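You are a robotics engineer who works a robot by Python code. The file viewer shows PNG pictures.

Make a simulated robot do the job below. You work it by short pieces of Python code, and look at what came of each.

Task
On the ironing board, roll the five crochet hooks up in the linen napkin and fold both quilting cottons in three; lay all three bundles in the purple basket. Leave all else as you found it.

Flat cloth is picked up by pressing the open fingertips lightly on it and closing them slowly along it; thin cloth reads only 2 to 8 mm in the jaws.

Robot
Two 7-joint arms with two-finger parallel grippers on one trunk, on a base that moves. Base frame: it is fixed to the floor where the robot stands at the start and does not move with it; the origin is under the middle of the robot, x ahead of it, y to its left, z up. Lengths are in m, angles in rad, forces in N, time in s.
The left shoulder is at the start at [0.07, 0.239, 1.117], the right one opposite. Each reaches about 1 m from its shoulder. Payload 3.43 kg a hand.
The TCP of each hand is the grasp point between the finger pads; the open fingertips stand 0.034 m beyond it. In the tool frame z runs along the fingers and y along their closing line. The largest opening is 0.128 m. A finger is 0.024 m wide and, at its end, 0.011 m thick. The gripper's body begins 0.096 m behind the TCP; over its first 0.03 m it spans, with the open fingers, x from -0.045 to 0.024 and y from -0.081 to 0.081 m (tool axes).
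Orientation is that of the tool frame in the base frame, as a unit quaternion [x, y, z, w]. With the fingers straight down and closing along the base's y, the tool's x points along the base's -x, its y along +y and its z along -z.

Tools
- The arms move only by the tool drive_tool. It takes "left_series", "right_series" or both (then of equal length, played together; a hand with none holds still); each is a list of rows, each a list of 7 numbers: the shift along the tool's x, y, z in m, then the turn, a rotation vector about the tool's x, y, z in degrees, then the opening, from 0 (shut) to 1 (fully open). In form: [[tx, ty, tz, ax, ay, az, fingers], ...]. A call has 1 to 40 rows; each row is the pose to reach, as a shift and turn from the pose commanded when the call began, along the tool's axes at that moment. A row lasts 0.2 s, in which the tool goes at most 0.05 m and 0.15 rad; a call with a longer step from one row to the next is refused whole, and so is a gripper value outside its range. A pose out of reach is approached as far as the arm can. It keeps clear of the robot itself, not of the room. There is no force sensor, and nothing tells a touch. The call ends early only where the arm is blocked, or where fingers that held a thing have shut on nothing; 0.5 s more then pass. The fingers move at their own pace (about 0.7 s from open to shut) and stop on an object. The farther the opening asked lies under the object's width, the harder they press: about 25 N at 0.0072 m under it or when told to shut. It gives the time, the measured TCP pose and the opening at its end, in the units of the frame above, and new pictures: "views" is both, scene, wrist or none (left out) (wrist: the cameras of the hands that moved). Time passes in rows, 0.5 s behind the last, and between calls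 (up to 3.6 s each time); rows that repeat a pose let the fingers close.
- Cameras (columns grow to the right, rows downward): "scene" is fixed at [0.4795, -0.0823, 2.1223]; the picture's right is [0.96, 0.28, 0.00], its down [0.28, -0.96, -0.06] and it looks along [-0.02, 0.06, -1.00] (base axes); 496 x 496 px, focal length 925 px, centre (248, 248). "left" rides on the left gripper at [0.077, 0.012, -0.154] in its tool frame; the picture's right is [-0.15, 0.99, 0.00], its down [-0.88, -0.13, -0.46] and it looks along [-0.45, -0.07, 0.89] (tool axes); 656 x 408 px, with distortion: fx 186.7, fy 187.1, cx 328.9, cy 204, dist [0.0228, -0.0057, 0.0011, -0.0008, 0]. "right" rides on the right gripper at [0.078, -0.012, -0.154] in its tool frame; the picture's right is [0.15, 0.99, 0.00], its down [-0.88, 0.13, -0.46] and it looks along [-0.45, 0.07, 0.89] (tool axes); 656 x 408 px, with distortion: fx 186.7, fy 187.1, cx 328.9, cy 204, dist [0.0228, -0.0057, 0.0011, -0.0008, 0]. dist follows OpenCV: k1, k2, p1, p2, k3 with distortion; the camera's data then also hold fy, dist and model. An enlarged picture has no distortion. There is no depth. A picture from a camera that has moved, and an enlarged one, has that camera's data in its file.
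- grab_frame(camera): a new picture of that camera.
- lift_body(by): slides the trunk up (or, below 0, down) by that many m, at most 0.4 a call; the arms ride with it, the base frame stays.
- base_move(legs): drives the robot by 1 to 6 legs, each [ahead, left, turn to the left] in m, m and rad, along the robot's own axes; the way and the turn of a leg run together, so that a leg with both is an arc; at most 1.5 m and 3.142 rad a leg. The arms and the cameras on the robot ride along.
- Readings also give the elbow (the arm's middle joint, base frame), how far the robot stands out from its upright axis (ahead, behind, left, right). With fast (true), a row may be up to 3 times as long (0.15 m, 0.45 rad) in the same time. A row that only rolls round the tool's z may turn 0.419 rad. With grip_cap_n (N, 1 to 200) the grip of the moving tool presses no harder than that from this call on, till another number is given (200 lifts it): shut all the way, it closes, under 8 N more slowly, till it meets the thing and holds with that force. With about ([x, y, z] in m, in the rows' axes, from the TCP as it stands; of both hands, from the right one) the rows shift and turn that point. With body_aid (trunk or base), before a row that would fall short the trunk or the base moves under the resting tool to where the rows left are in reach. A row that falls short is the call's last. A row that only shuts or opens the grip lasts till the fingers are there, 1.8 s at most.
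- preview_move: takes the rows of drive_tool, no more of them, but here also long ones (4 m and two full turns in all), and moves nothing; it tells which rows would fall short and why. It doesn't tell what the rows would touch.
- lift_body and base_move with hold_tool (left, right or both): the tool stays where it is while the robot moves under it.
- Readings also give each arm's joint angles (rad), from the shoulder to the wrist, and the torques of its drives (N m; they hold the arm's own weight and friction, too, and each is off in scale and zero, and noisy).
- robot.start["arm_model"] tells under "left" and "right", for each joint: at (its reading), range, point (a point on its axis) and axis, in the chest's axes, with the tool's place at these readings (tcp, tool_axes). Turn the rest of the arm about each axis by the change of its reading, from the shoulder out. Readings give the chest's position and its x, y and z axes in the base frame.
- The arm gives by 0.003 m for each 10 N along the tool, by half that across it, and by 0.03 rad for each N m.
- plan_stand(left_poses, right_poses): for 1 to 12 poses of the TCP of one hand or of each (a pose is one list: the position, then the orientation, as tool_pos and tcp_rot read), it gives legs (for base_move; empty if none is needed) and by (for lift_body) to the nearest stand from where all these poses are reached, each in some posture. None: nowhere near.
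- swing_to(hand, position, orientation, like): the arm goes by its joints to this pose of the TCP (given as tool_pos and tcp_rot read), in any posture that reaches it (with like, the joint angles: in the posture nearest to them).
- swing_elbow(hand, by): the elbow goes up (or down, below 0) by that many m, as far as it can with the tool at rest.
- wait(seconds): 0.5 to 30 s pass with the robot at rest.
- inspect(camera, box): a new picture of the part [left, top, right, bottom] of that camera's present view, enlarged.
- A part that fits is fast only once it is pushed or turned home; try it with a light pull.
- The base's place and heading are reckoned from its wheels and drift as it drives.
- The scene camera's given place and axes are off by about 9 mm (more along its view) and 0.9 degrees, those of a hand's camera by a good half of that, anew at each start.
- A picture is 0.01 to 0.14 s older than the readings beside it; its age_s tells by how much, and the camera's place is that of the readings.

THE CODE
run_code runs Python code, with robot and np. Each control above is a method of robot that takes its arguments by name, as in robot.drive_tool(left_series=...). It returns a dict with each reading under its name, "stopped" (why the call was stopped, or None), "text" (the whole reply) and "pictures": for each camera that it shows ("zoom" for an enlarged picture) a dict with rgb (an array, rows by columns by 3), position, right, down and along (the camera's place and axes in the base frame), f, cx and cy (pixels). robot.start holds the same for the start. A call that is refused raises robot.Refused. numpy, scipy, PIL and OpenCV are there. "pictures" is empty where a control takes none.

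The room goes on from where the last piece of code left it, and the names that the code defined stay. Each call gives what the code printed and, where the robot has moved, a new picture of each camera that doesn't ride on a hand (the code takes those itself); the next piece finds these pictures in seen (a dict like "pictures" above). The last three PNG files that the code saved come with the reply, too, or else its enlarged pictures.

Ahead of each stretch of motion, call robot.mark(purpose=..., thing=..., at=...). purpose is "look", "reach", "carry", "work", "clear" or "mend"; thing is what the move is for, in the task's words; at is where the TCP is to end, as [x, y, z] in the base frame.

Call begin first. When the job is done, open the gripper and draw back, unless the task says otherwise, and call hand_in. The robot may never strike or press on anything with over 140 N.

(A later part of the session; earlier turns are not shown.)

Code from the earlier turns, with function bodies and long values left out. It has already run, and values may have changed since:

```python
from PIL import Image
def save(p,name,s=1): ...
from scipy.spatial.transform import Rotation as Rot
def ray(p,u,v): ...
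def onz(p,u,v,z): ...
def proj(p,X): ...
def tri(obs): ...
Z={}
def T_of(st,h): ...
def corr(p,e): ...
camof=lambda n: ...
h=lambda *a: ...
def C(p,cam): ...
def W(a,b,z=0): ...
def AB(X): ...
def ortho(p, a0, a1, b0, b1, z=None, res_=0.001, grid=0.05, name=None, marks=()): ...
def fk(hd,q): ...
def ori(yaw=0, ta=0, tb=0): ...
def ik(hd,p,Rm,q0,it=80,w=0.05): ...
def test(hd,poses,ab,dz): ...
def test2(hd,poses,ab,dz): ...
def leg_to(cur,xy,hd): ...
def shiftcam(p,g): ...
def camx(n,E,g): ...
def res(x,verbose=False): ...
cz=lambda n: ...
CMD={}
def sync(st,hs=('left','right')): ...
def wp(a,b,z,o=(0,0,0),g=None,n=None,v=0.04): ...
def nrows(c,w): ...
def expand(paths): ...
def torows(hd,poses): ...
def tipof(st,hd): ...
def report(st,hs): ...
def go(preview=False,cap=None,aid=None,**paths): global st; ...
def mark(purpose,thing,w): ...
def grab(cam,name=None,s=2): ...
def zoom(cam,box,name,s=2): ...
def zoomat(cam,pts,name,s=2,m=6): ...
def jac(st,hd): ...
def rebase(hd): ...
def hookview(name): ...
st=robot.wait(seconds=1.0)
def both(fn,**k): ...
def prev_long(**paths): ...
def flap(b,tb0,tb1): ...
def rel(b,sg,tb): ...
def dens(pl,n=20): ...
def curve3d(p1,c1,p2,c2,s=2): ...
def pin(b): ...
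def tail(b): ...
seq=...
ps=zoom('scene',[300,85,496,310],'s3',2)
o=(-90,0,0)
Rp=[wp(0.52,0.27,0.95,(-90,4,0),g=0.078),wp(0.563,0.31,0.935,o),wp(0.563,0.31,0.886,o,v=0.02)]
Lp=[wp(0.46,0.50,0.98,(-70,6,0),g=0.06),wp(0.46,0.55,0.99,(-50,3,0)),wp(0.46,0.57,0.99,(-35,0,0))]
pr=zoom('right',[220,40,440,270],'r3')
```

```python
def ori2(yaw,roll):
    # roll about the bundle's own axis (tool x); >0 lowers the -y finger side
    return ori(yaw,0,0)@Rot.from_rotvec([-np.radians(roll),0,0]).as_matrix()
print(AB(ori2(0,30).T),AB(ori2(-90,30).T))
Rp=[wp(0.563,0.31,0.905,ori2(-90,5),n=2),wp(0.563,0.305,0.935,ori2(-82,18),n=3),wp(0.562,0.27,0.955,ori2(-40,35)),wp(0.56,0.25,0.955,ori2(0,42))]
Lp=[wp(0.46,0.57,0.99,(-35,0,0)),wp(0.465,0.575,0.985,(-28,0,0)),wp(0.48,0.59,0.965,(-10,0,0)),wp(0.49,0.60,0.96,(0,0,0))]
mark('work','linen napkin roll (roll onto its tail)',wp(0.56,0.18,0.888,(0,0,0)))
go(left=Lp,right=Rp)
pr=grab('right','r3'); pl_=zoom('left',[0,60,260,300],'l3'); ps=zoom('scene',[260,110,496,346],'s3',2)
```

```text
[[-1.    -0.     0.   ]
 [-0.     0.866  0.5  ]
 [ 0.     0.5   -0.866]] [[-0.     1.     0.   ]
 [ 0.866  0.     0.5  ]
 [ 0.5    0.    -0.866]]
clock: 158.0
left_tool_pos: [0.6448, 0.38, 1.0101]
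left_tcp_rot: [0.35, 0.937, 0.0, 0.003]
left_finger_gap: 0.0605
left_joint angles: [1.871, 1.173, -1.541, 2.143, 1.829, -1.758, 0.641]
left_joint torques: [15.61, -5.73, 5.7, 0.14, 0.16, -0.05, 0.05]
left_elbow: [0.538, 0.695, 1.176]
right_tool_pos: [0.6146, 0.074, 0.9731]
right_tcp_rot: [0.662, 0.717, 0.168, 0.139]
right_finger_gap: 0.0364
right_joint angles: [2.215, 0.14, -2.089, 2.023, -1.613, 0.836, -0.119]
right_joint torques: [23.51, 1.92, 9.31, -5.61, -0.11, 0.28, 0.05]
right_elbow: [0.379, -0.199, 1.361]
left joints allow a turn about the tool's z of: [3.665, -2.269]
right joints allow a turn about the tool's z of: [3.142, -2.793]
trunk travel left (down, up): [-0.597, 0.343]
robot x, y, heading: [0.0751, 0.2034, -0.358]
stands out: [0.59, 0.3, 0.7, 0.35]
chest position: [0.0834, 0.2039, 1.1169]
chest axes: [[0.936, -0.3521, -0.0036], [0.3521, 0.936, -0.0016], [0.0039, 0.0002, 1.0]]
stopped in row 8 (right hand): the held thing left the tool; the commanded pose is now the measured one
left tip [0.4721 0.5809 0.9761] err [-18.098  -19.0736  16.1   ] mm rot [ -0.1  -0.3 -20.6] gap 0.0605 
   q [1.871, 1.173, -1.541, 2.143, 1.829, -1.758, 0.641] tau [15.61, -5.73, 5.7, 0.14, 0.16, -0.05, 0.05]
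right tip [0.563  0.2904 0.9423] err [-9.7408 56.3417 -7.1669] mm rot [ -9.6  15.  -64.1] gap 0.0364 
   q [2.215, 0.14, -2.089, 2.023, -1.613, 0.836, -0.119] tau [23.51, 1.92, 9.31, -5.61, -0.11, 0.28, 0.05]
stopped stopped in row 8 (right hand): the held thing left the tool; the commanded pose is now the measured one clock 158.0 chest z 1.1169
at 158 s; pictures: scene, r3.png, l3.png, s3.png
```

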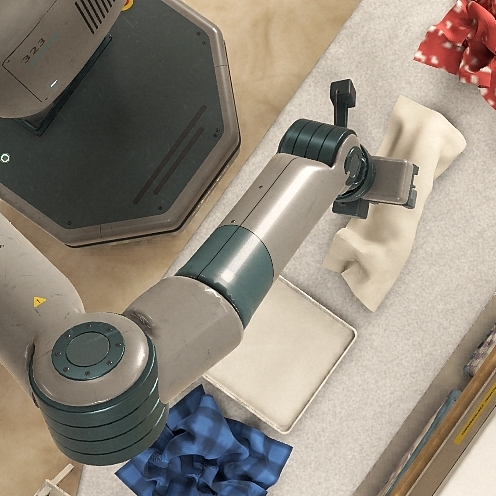

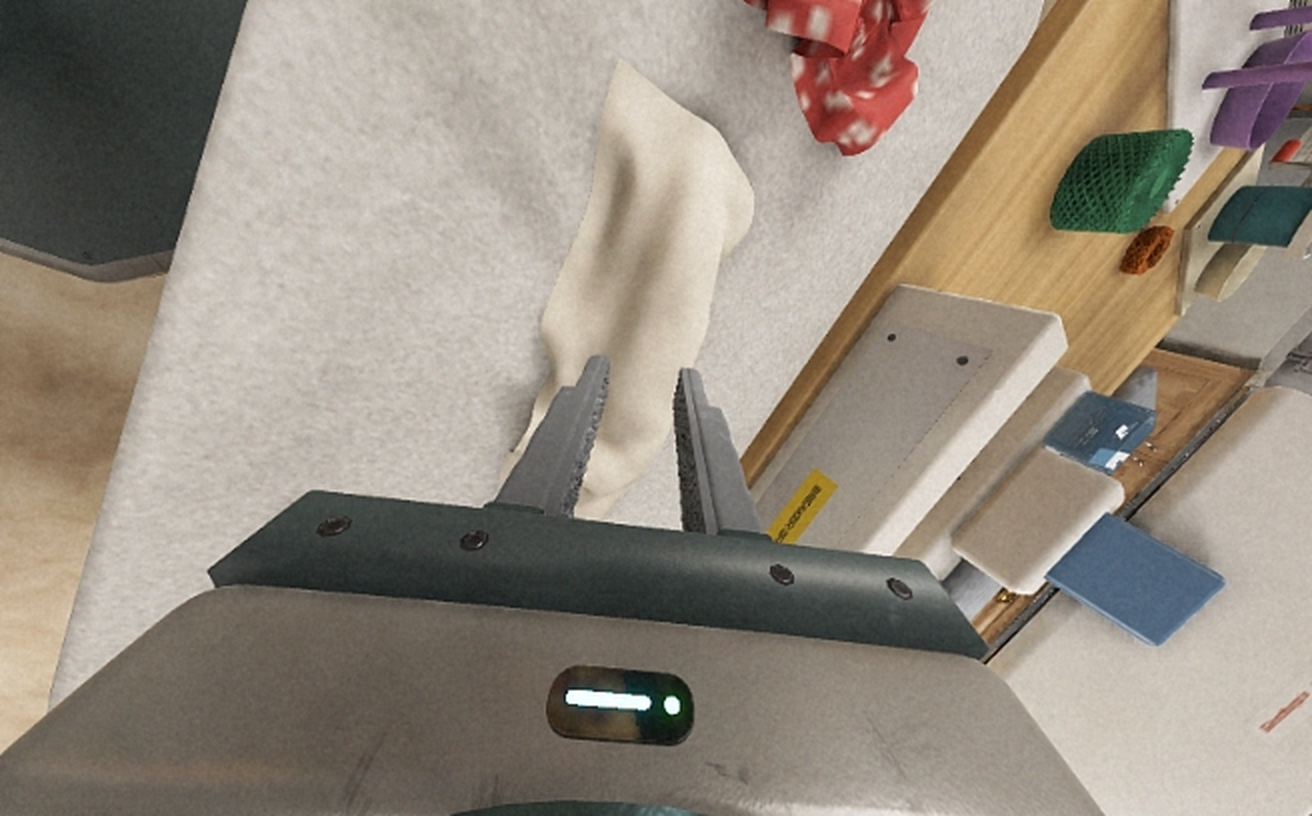

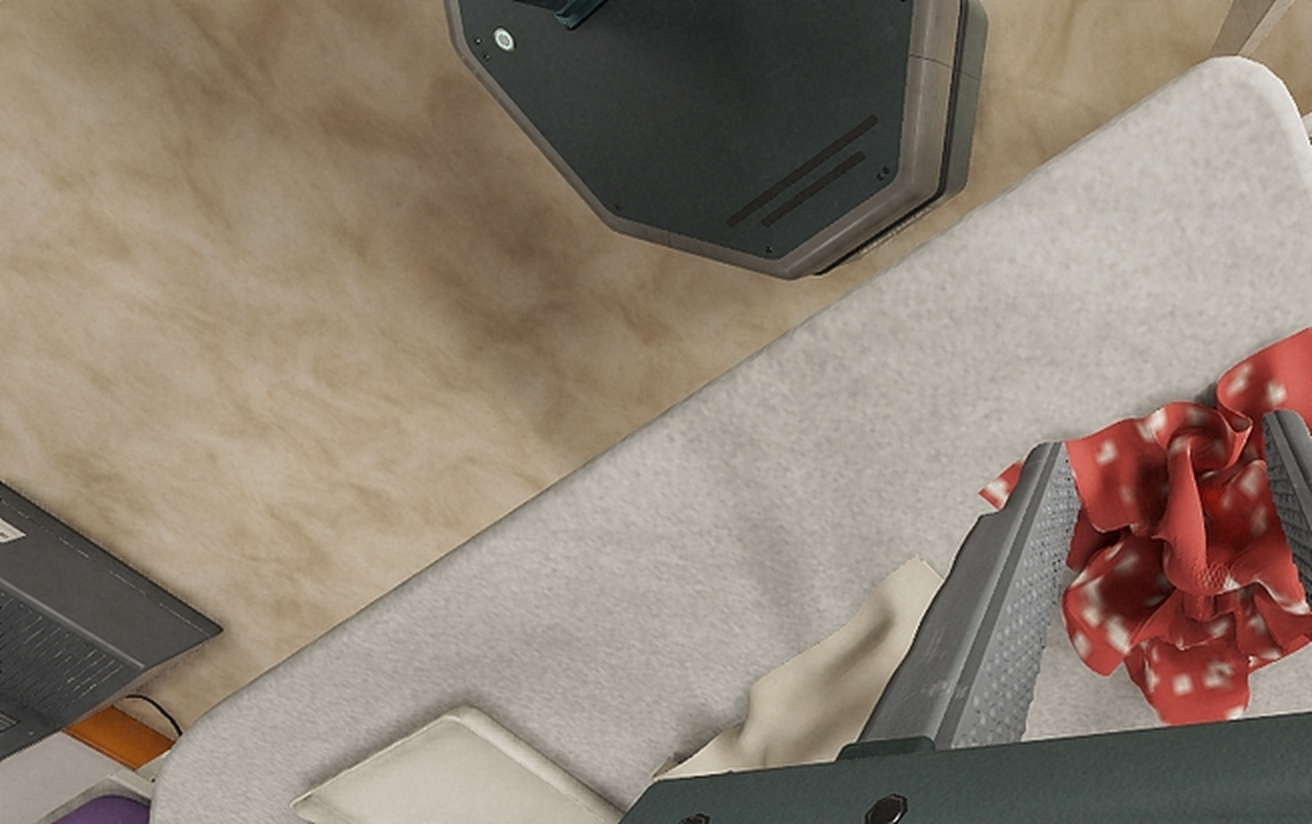

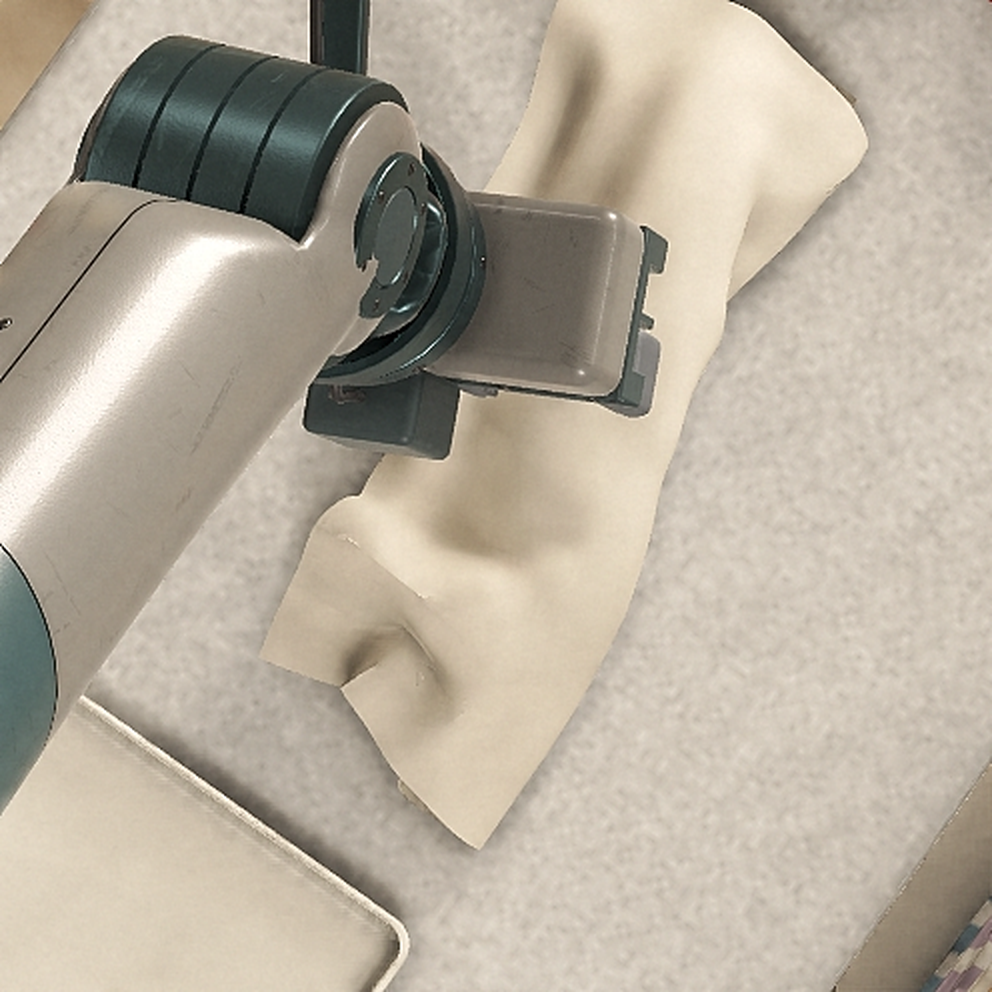

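```python
sync(st); CMD['right'][2]=0.036
ps=zoom('scene',[290,85,496,320],'s3',2); pr=zoom('right',[230,10,400,270],'r3')
Image.fromarray(np.vstack([np.array(ortho(q,0.46,0.64,0.12,0.46,z=0.895,res_=0.0004,grid=0.02)) for q in (ps,pr)])).save('o1.png')
```

```text
at 158 s; pictures: s3.png, r3.png, o1.png
```

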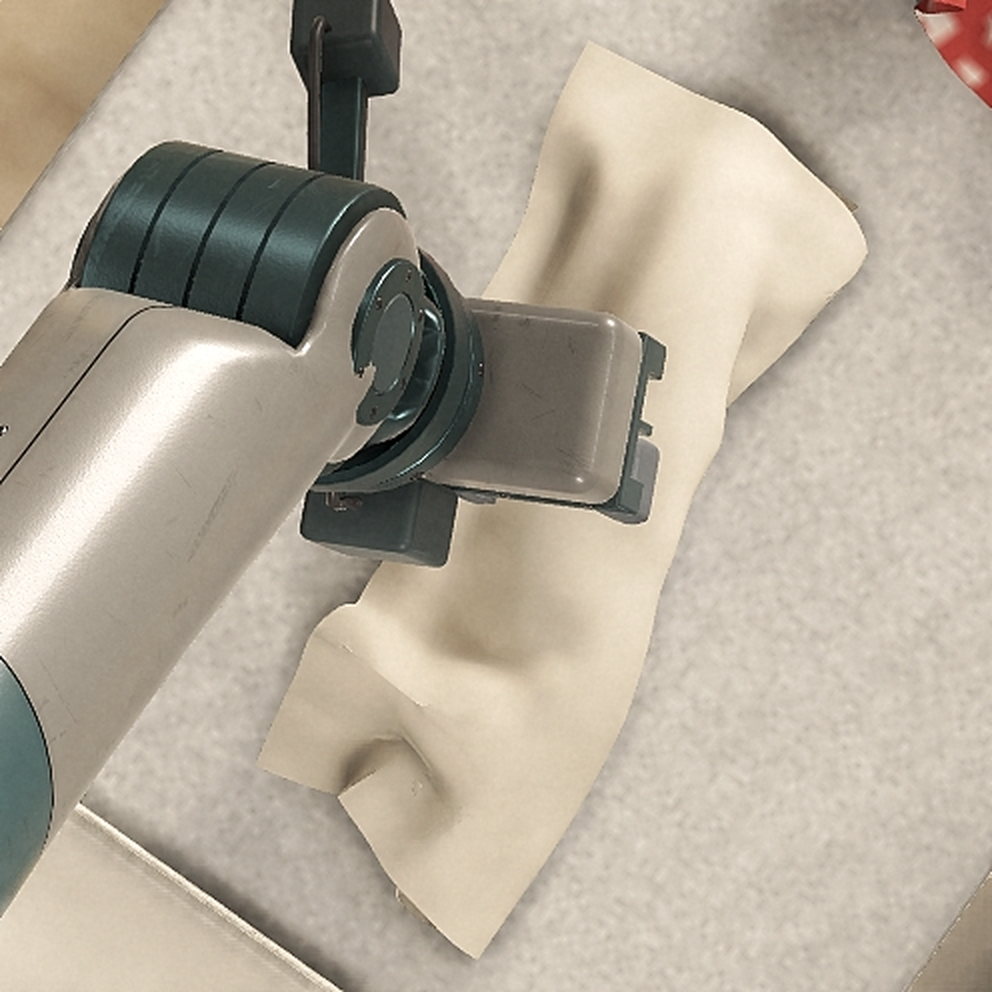

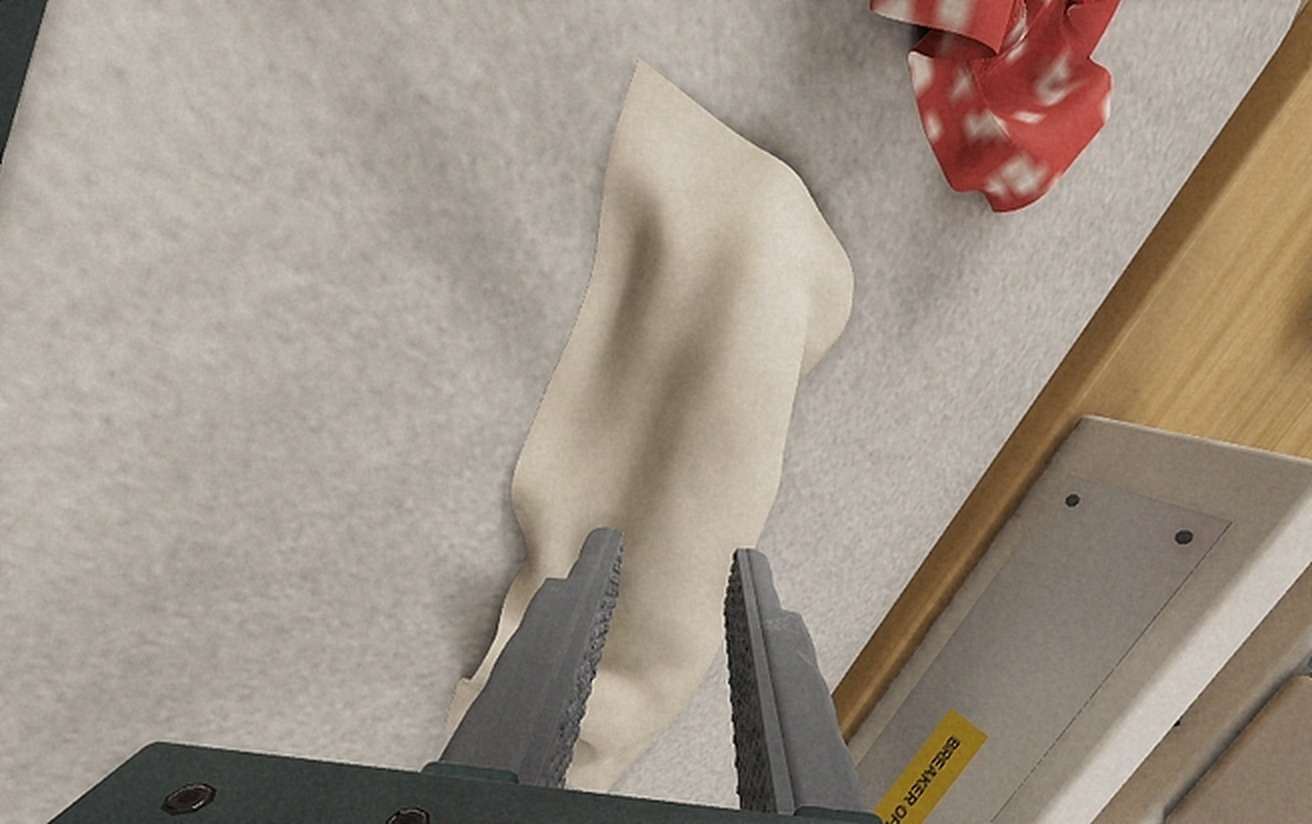

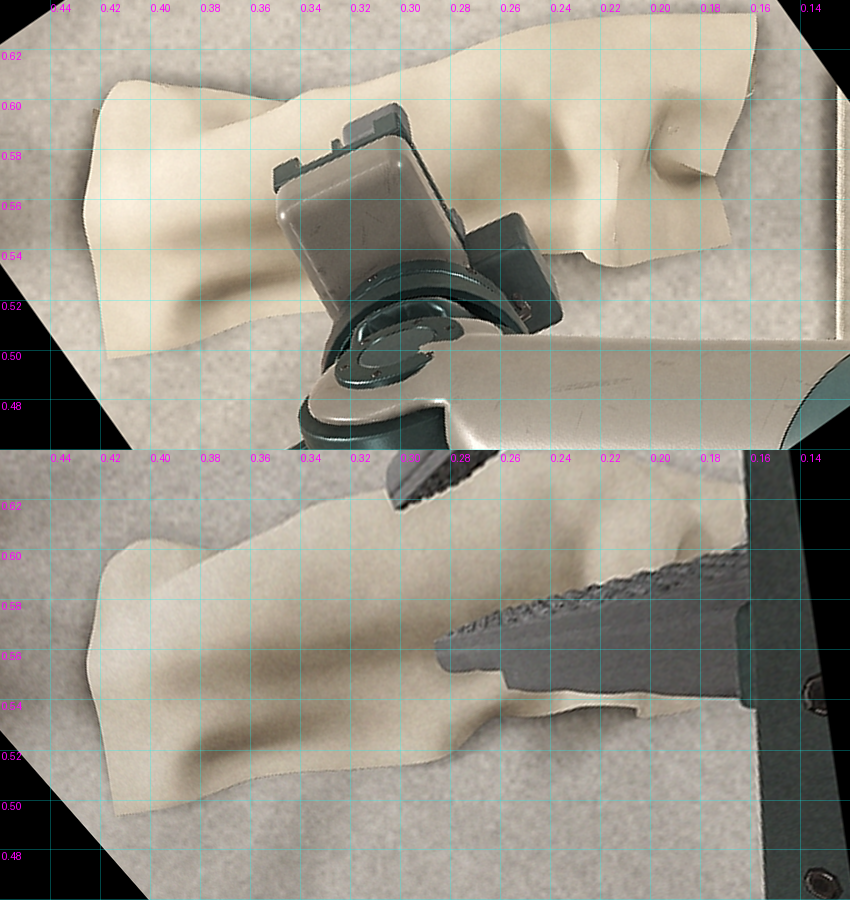

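```python
o=ori2(-75,0)
Rp=[wp(0.577,0.305,0.942,ori2(-75,8),g=0.085,n=3),wp(0.579,0.308,0.925,o,n=1),wp(0.579,0.308,0.8835,o,v=0.018),wp(0.580,0.308,0.8835,o,g=0.044,n=5),wp(0.580,0.308,0.8835,o,g=0.03,n=2),wp(0.580,0.308,0.8835,o,g=0.0,n=1)]
mark('mend','linen napkin roll',Rp[-1])
go(right=Rp,cap=200)
zoom('right',[230,40,420,270],'r2')
if st['right_finger_gap']>0.02:
    go(right=[wp(0.580,0.308,0.898,o,n=3)])
pr=zoom('right',[230,40,420,270],'r3')
```

```text
right tip [0.5802 0.3087 0.8846] err [0.3723 0.7668 1.1   ] mm rot [-0.1  0.2 -0.1] gap 0.0412 
   q [1.99, -0.009, -2.047, 1.517, -1.084, 1.159, -0.515] tau [26.53, 3.49, 8.81, -5.39, -0.09, 0.31, 0.02]
stopped None clock 161.8 chest z 1.1171
right tip [0.5804 0.3081 0.8976] err [ 0.4877  0.1696 -0.4   ] mm rot [-0.1  0.2 -0.1] gap 0.0409 
   q [2.005, -0.003, -2.033, 1.517, -1.073, 1.178, -0.52] tau [28.02, 3.88, 10.76, -5.82, 0.29, 0.35, 0.03]
stopped None clock 164.7 chest z 1.1171
at 166 s; pictures: scene, r2.png, r3.png
```

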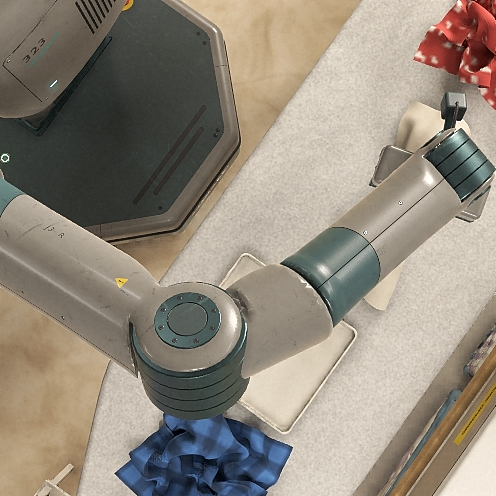

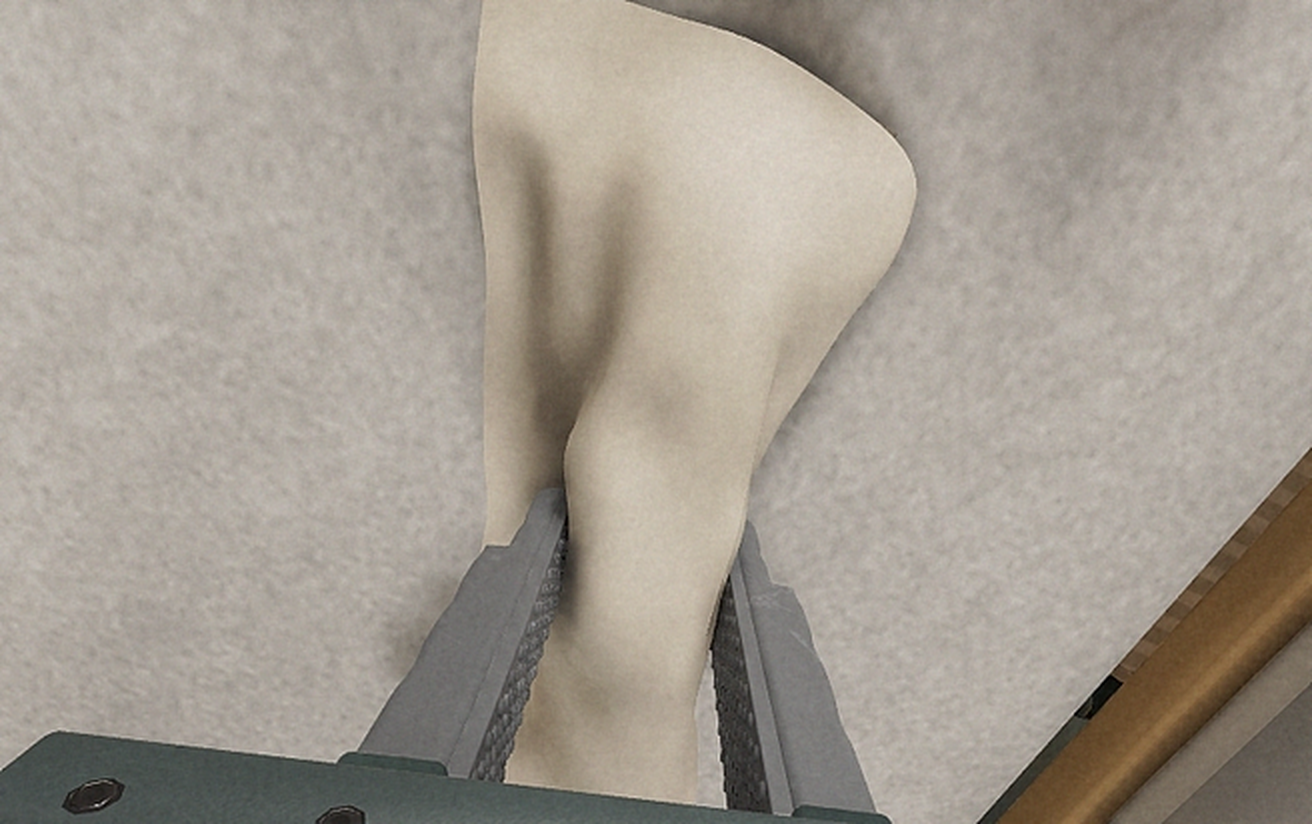

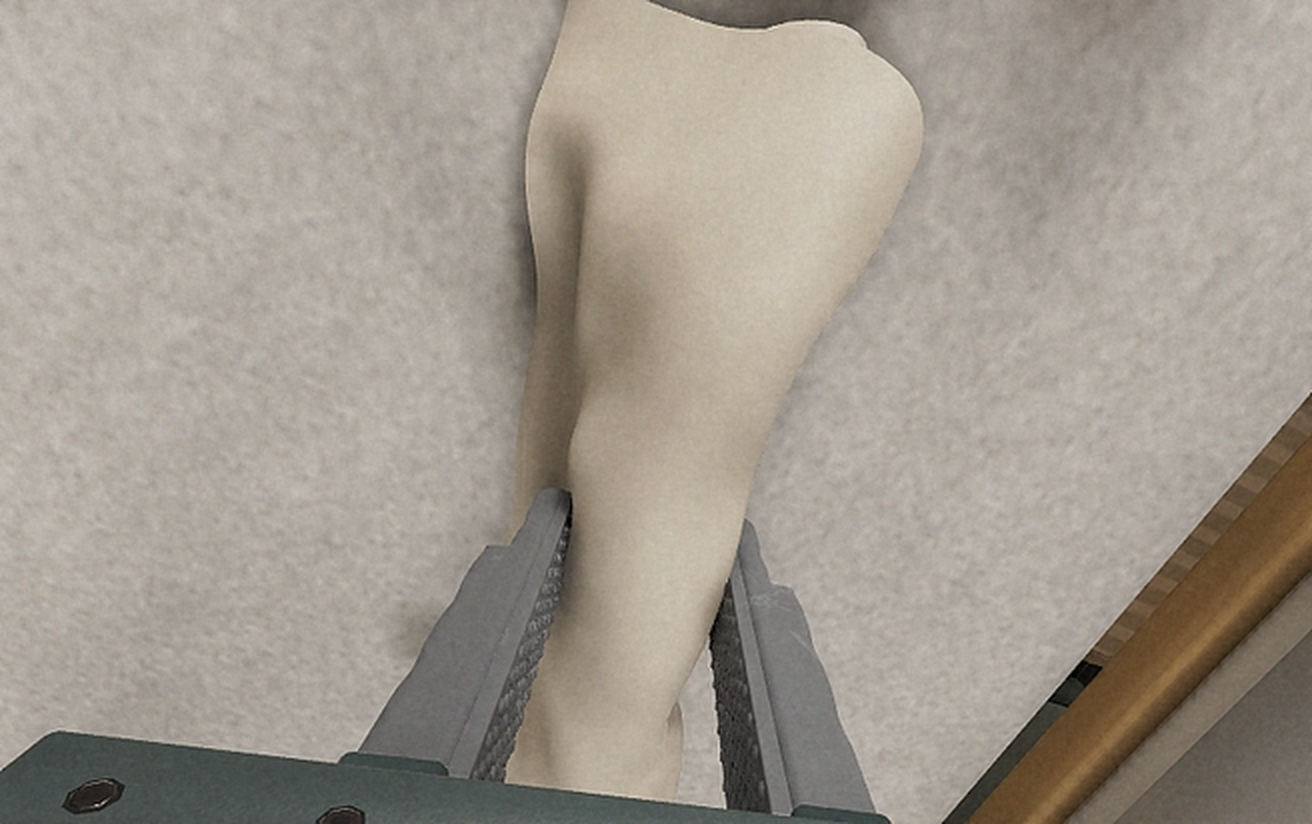

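```python
a_=Z['r3']['rgb'].copy()
st=robot.wait(seconds=0.5); report(st,['right'])
pr=zoom('right',[230,40,420,270],'r3'); 
pl_=grab('left','l3')
ps=zoom('scene',[290,85,496,320],'s3',2)
```

```text
right tip [0.5802 0.3082 0.8977] err [ 0.3243  0.3222 -0.3   ] mm rot [-0.1  0.2 -0.1] gap 0.0406 
   q [2.005, -0.003, -2.033, 1.517, -1.073, 1.178, -0.52] tau [27.48, 3.71, 10.6, -5.71, 0.12, 0.2, 0.06]
stopped None clock 170.1 chest z 1.1171
at 174 s; pictures: scene, r3.png, l3.png, s3.png
```

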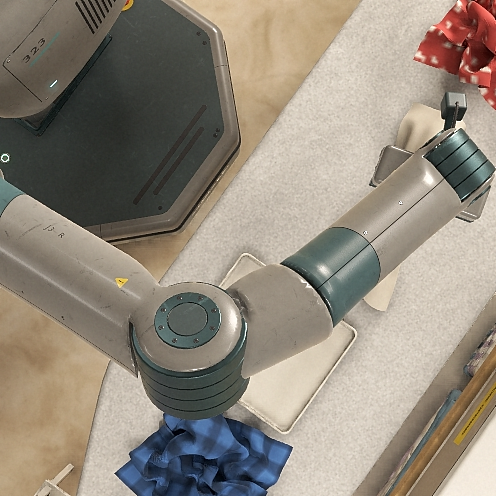

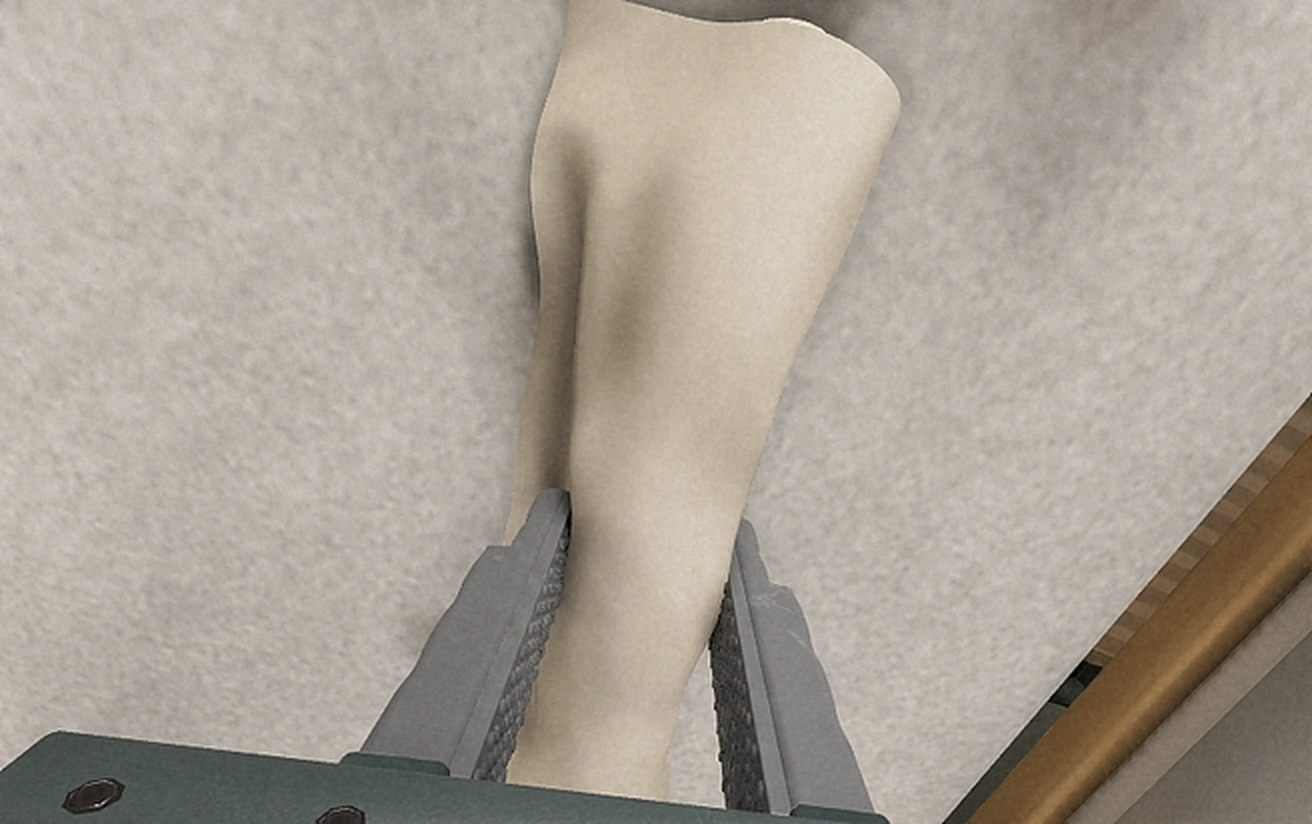

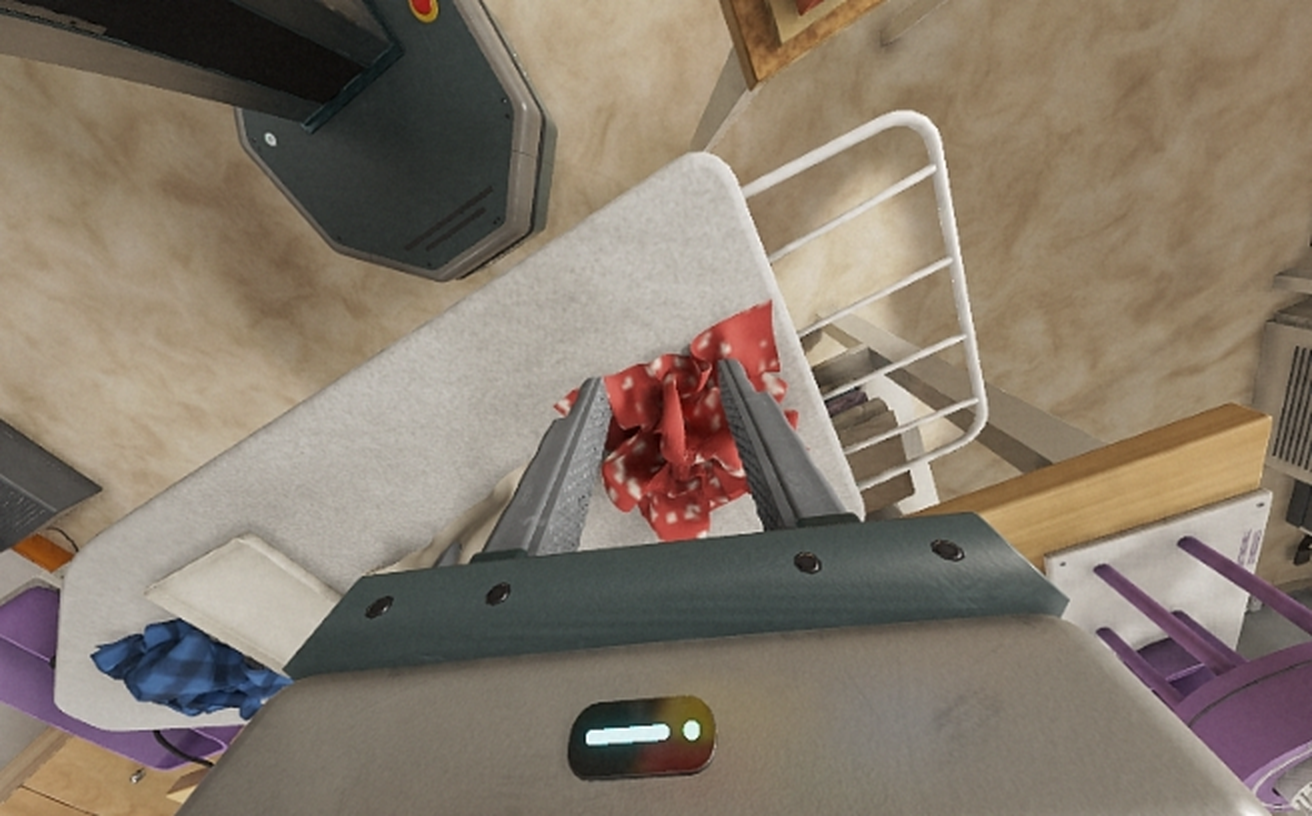

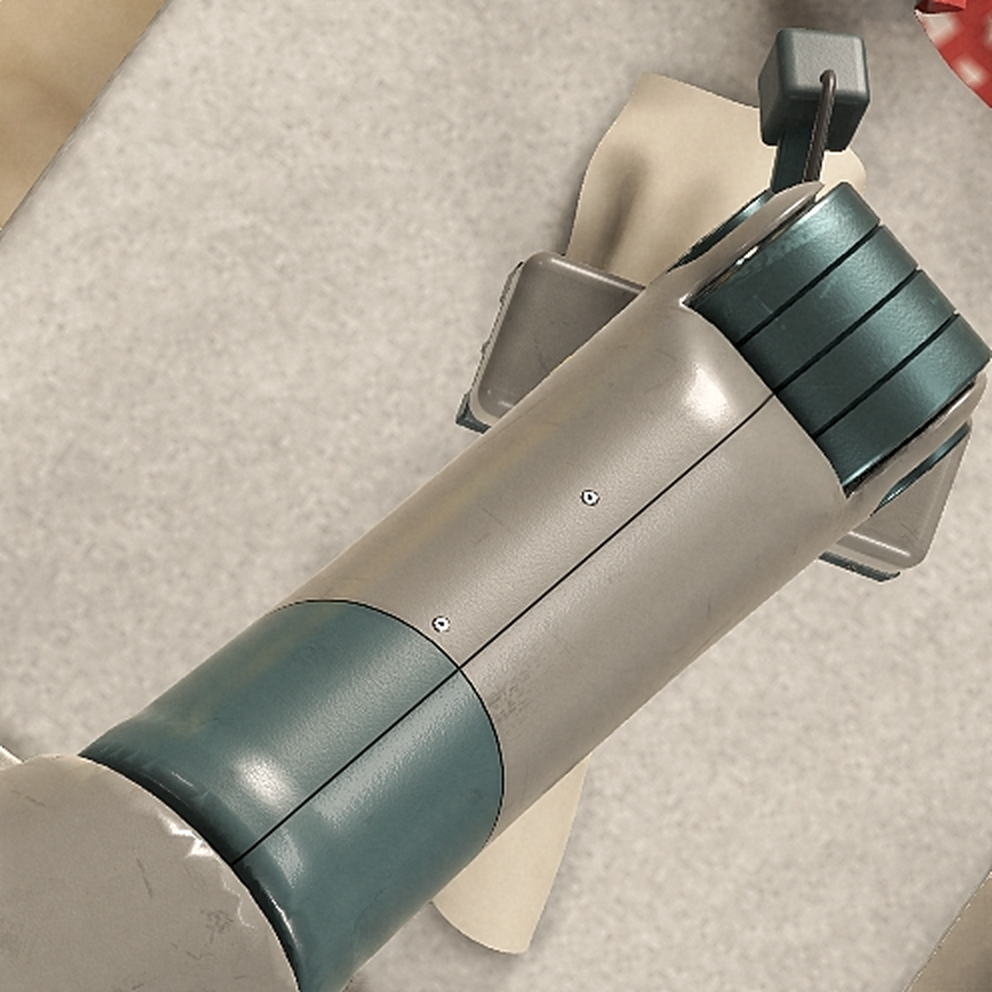

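```python
Rp=[wp(0.575,0.305,0.925,ori2(-66,12)),wp(0.556,0.268,0.94,ori2(-16,30)),wp(0.55,0.250,0.936,ori2(0,36)),wp(0.55,0.222,0.914,ori2(0,36),n=3),wp(0.55,0.195,0.904,ori2(0,30),n=2),wp(0.55,0.182,0.895,ori2(0,15),n=2),wp(0.55,0.181,0.8868,ori2(0,2),n=2)]
mark('work','linen napkin roll (roll onto its tail)',Rp[-1])
go(right=Rp)
pr=grab('right','r3'); ps=zoom('scene',[260,110,496,346],'s3',2); pl_=zoom('left',[60,150,300,330],'l3')
```

```text
right tip [0.5497 0.1803 0.8873] err [-0.271  -0.6569  0.5207] mm rot [-0.  0.  0.] gap 0.0404 
   q [1.986, 0.337, -2.0, 1.871, -1.255, 1.166, -1.758] tau [25.95, -0.65, 9.92, -4.34, 0.1, 0.37, 0.15]
stopped None clock 179.0 chest z 1.1168
at 182 s; pictures: scene, r3.png, s3.png, l3.png
```

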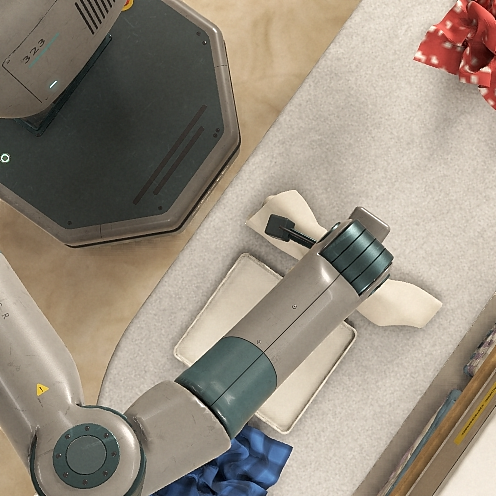

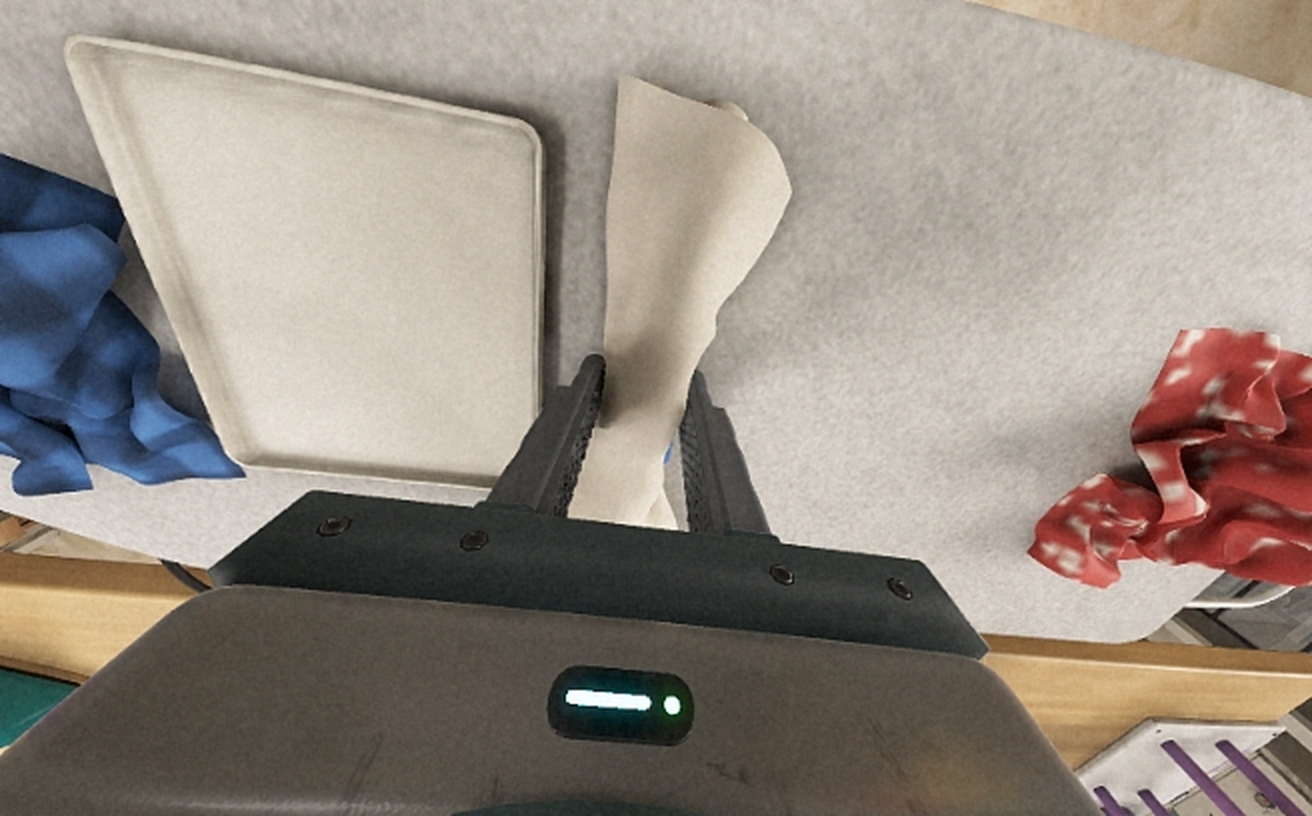

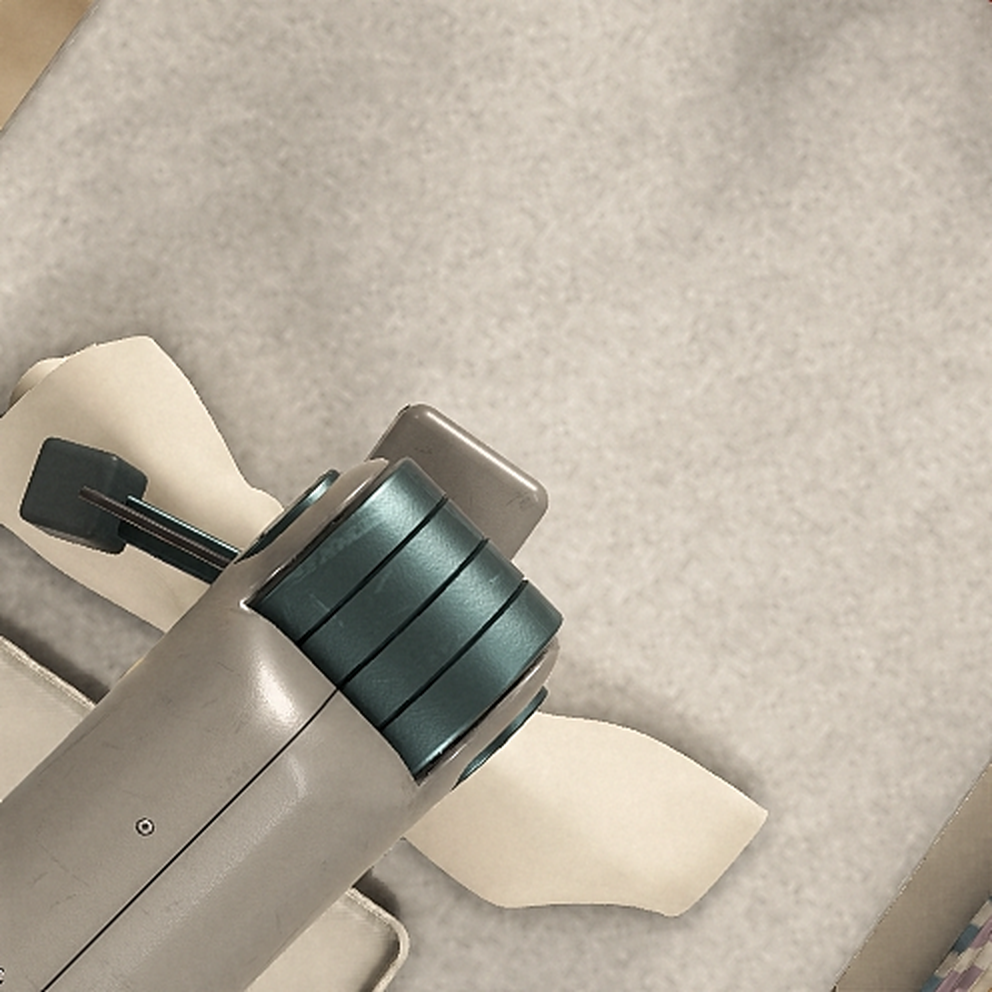

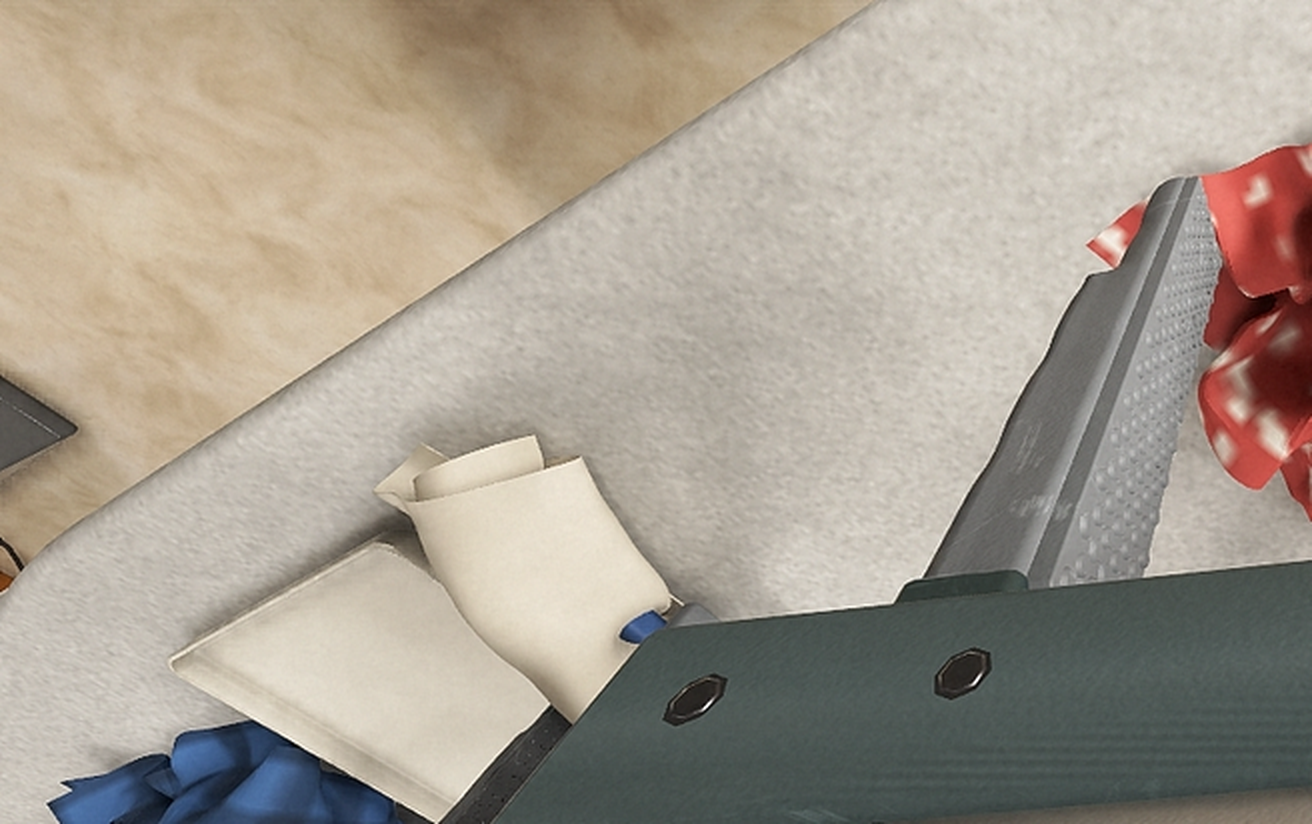

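```python
import inspect as _i
p=grab('scene','s_now')
pr=grab('right','r_now')
pl=grab('left','l_now')
```

```text
at 189 s; pictures: s_now.png, r_now.png, l_now.png
```

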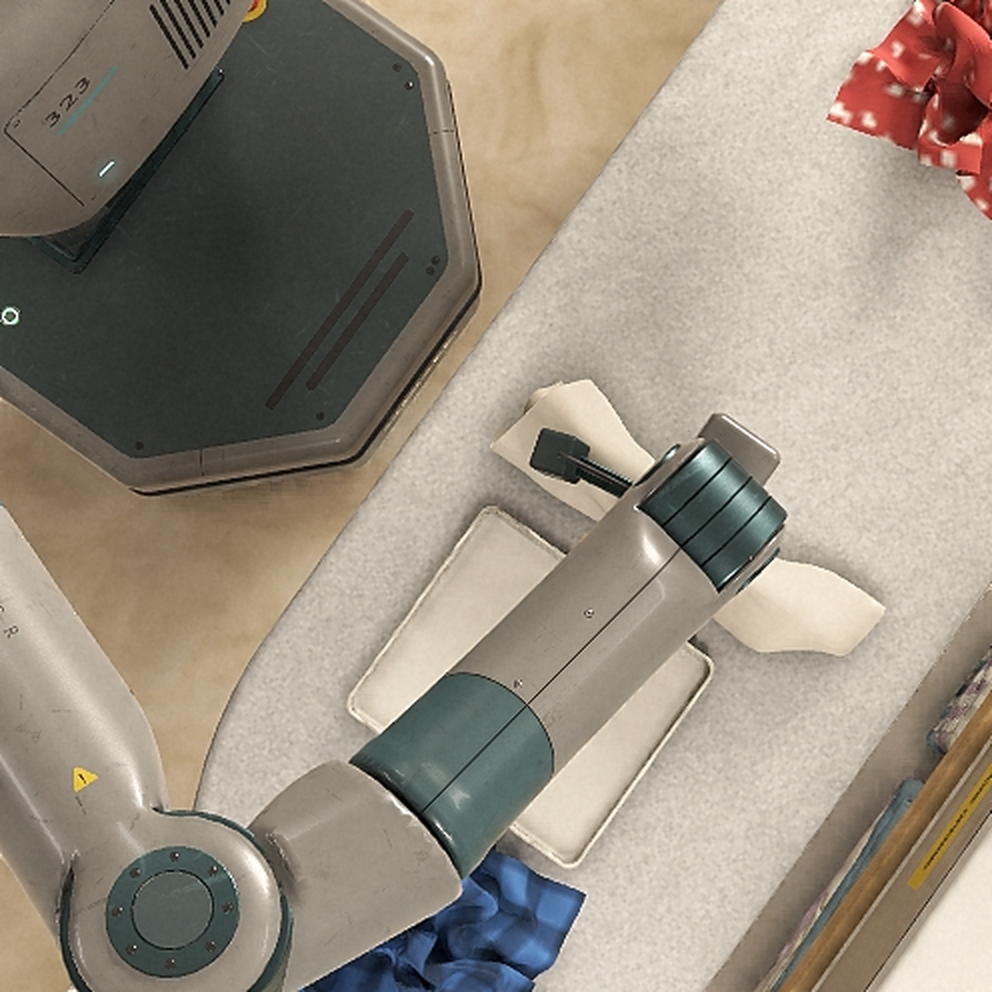

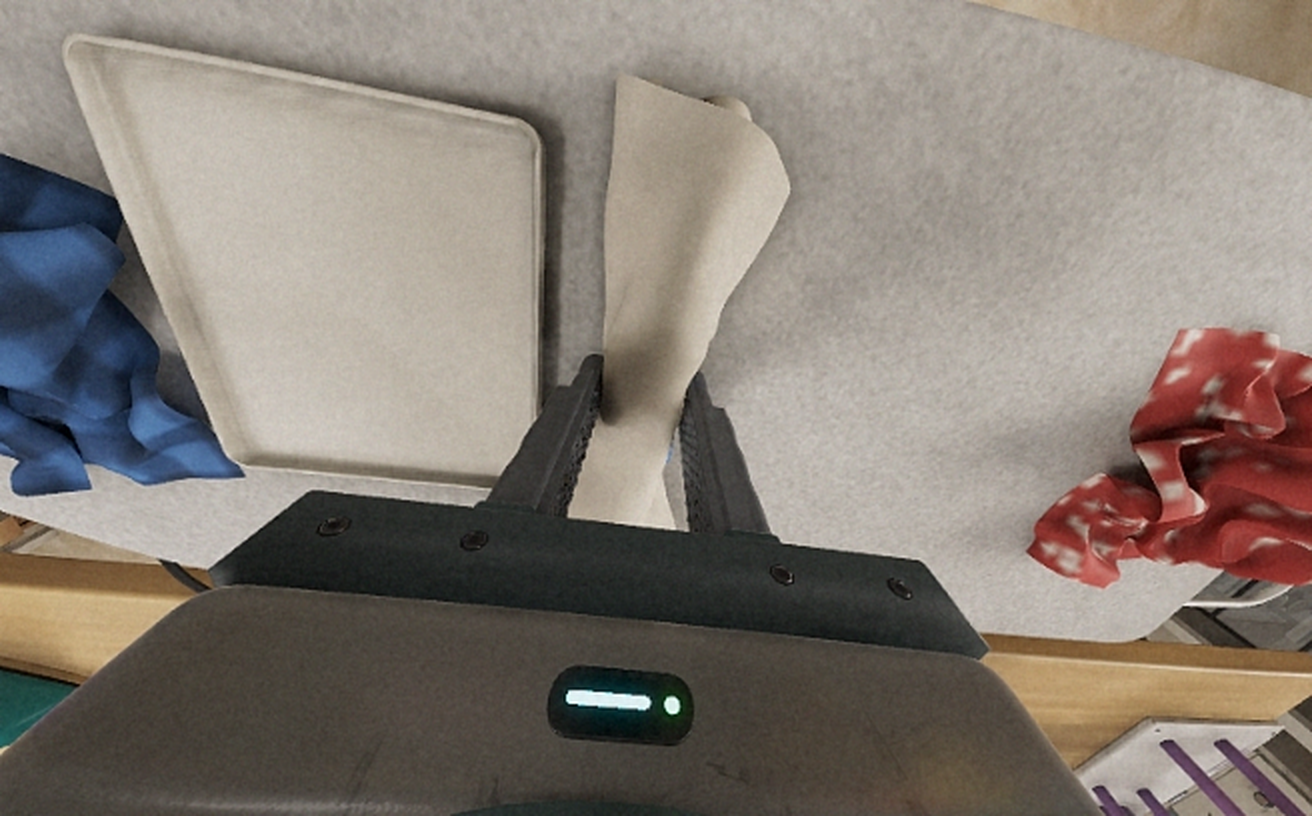

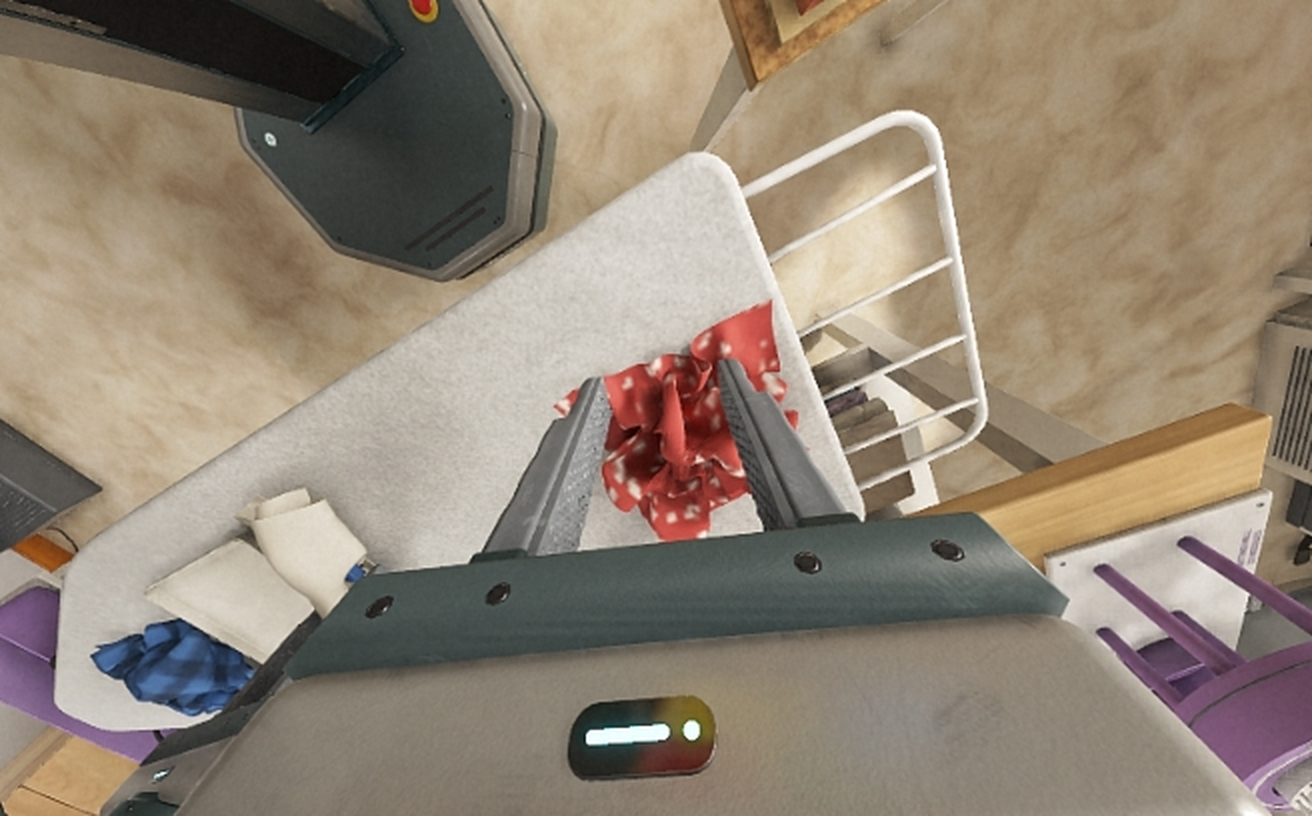

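```python
z1=zoom('left',[105,230,215,320],'zl',2)
z2=zoom('right',[280,150,380,270],'zr',2)
```

```text
at 195 s; pictures: zl.png, zr.png
```

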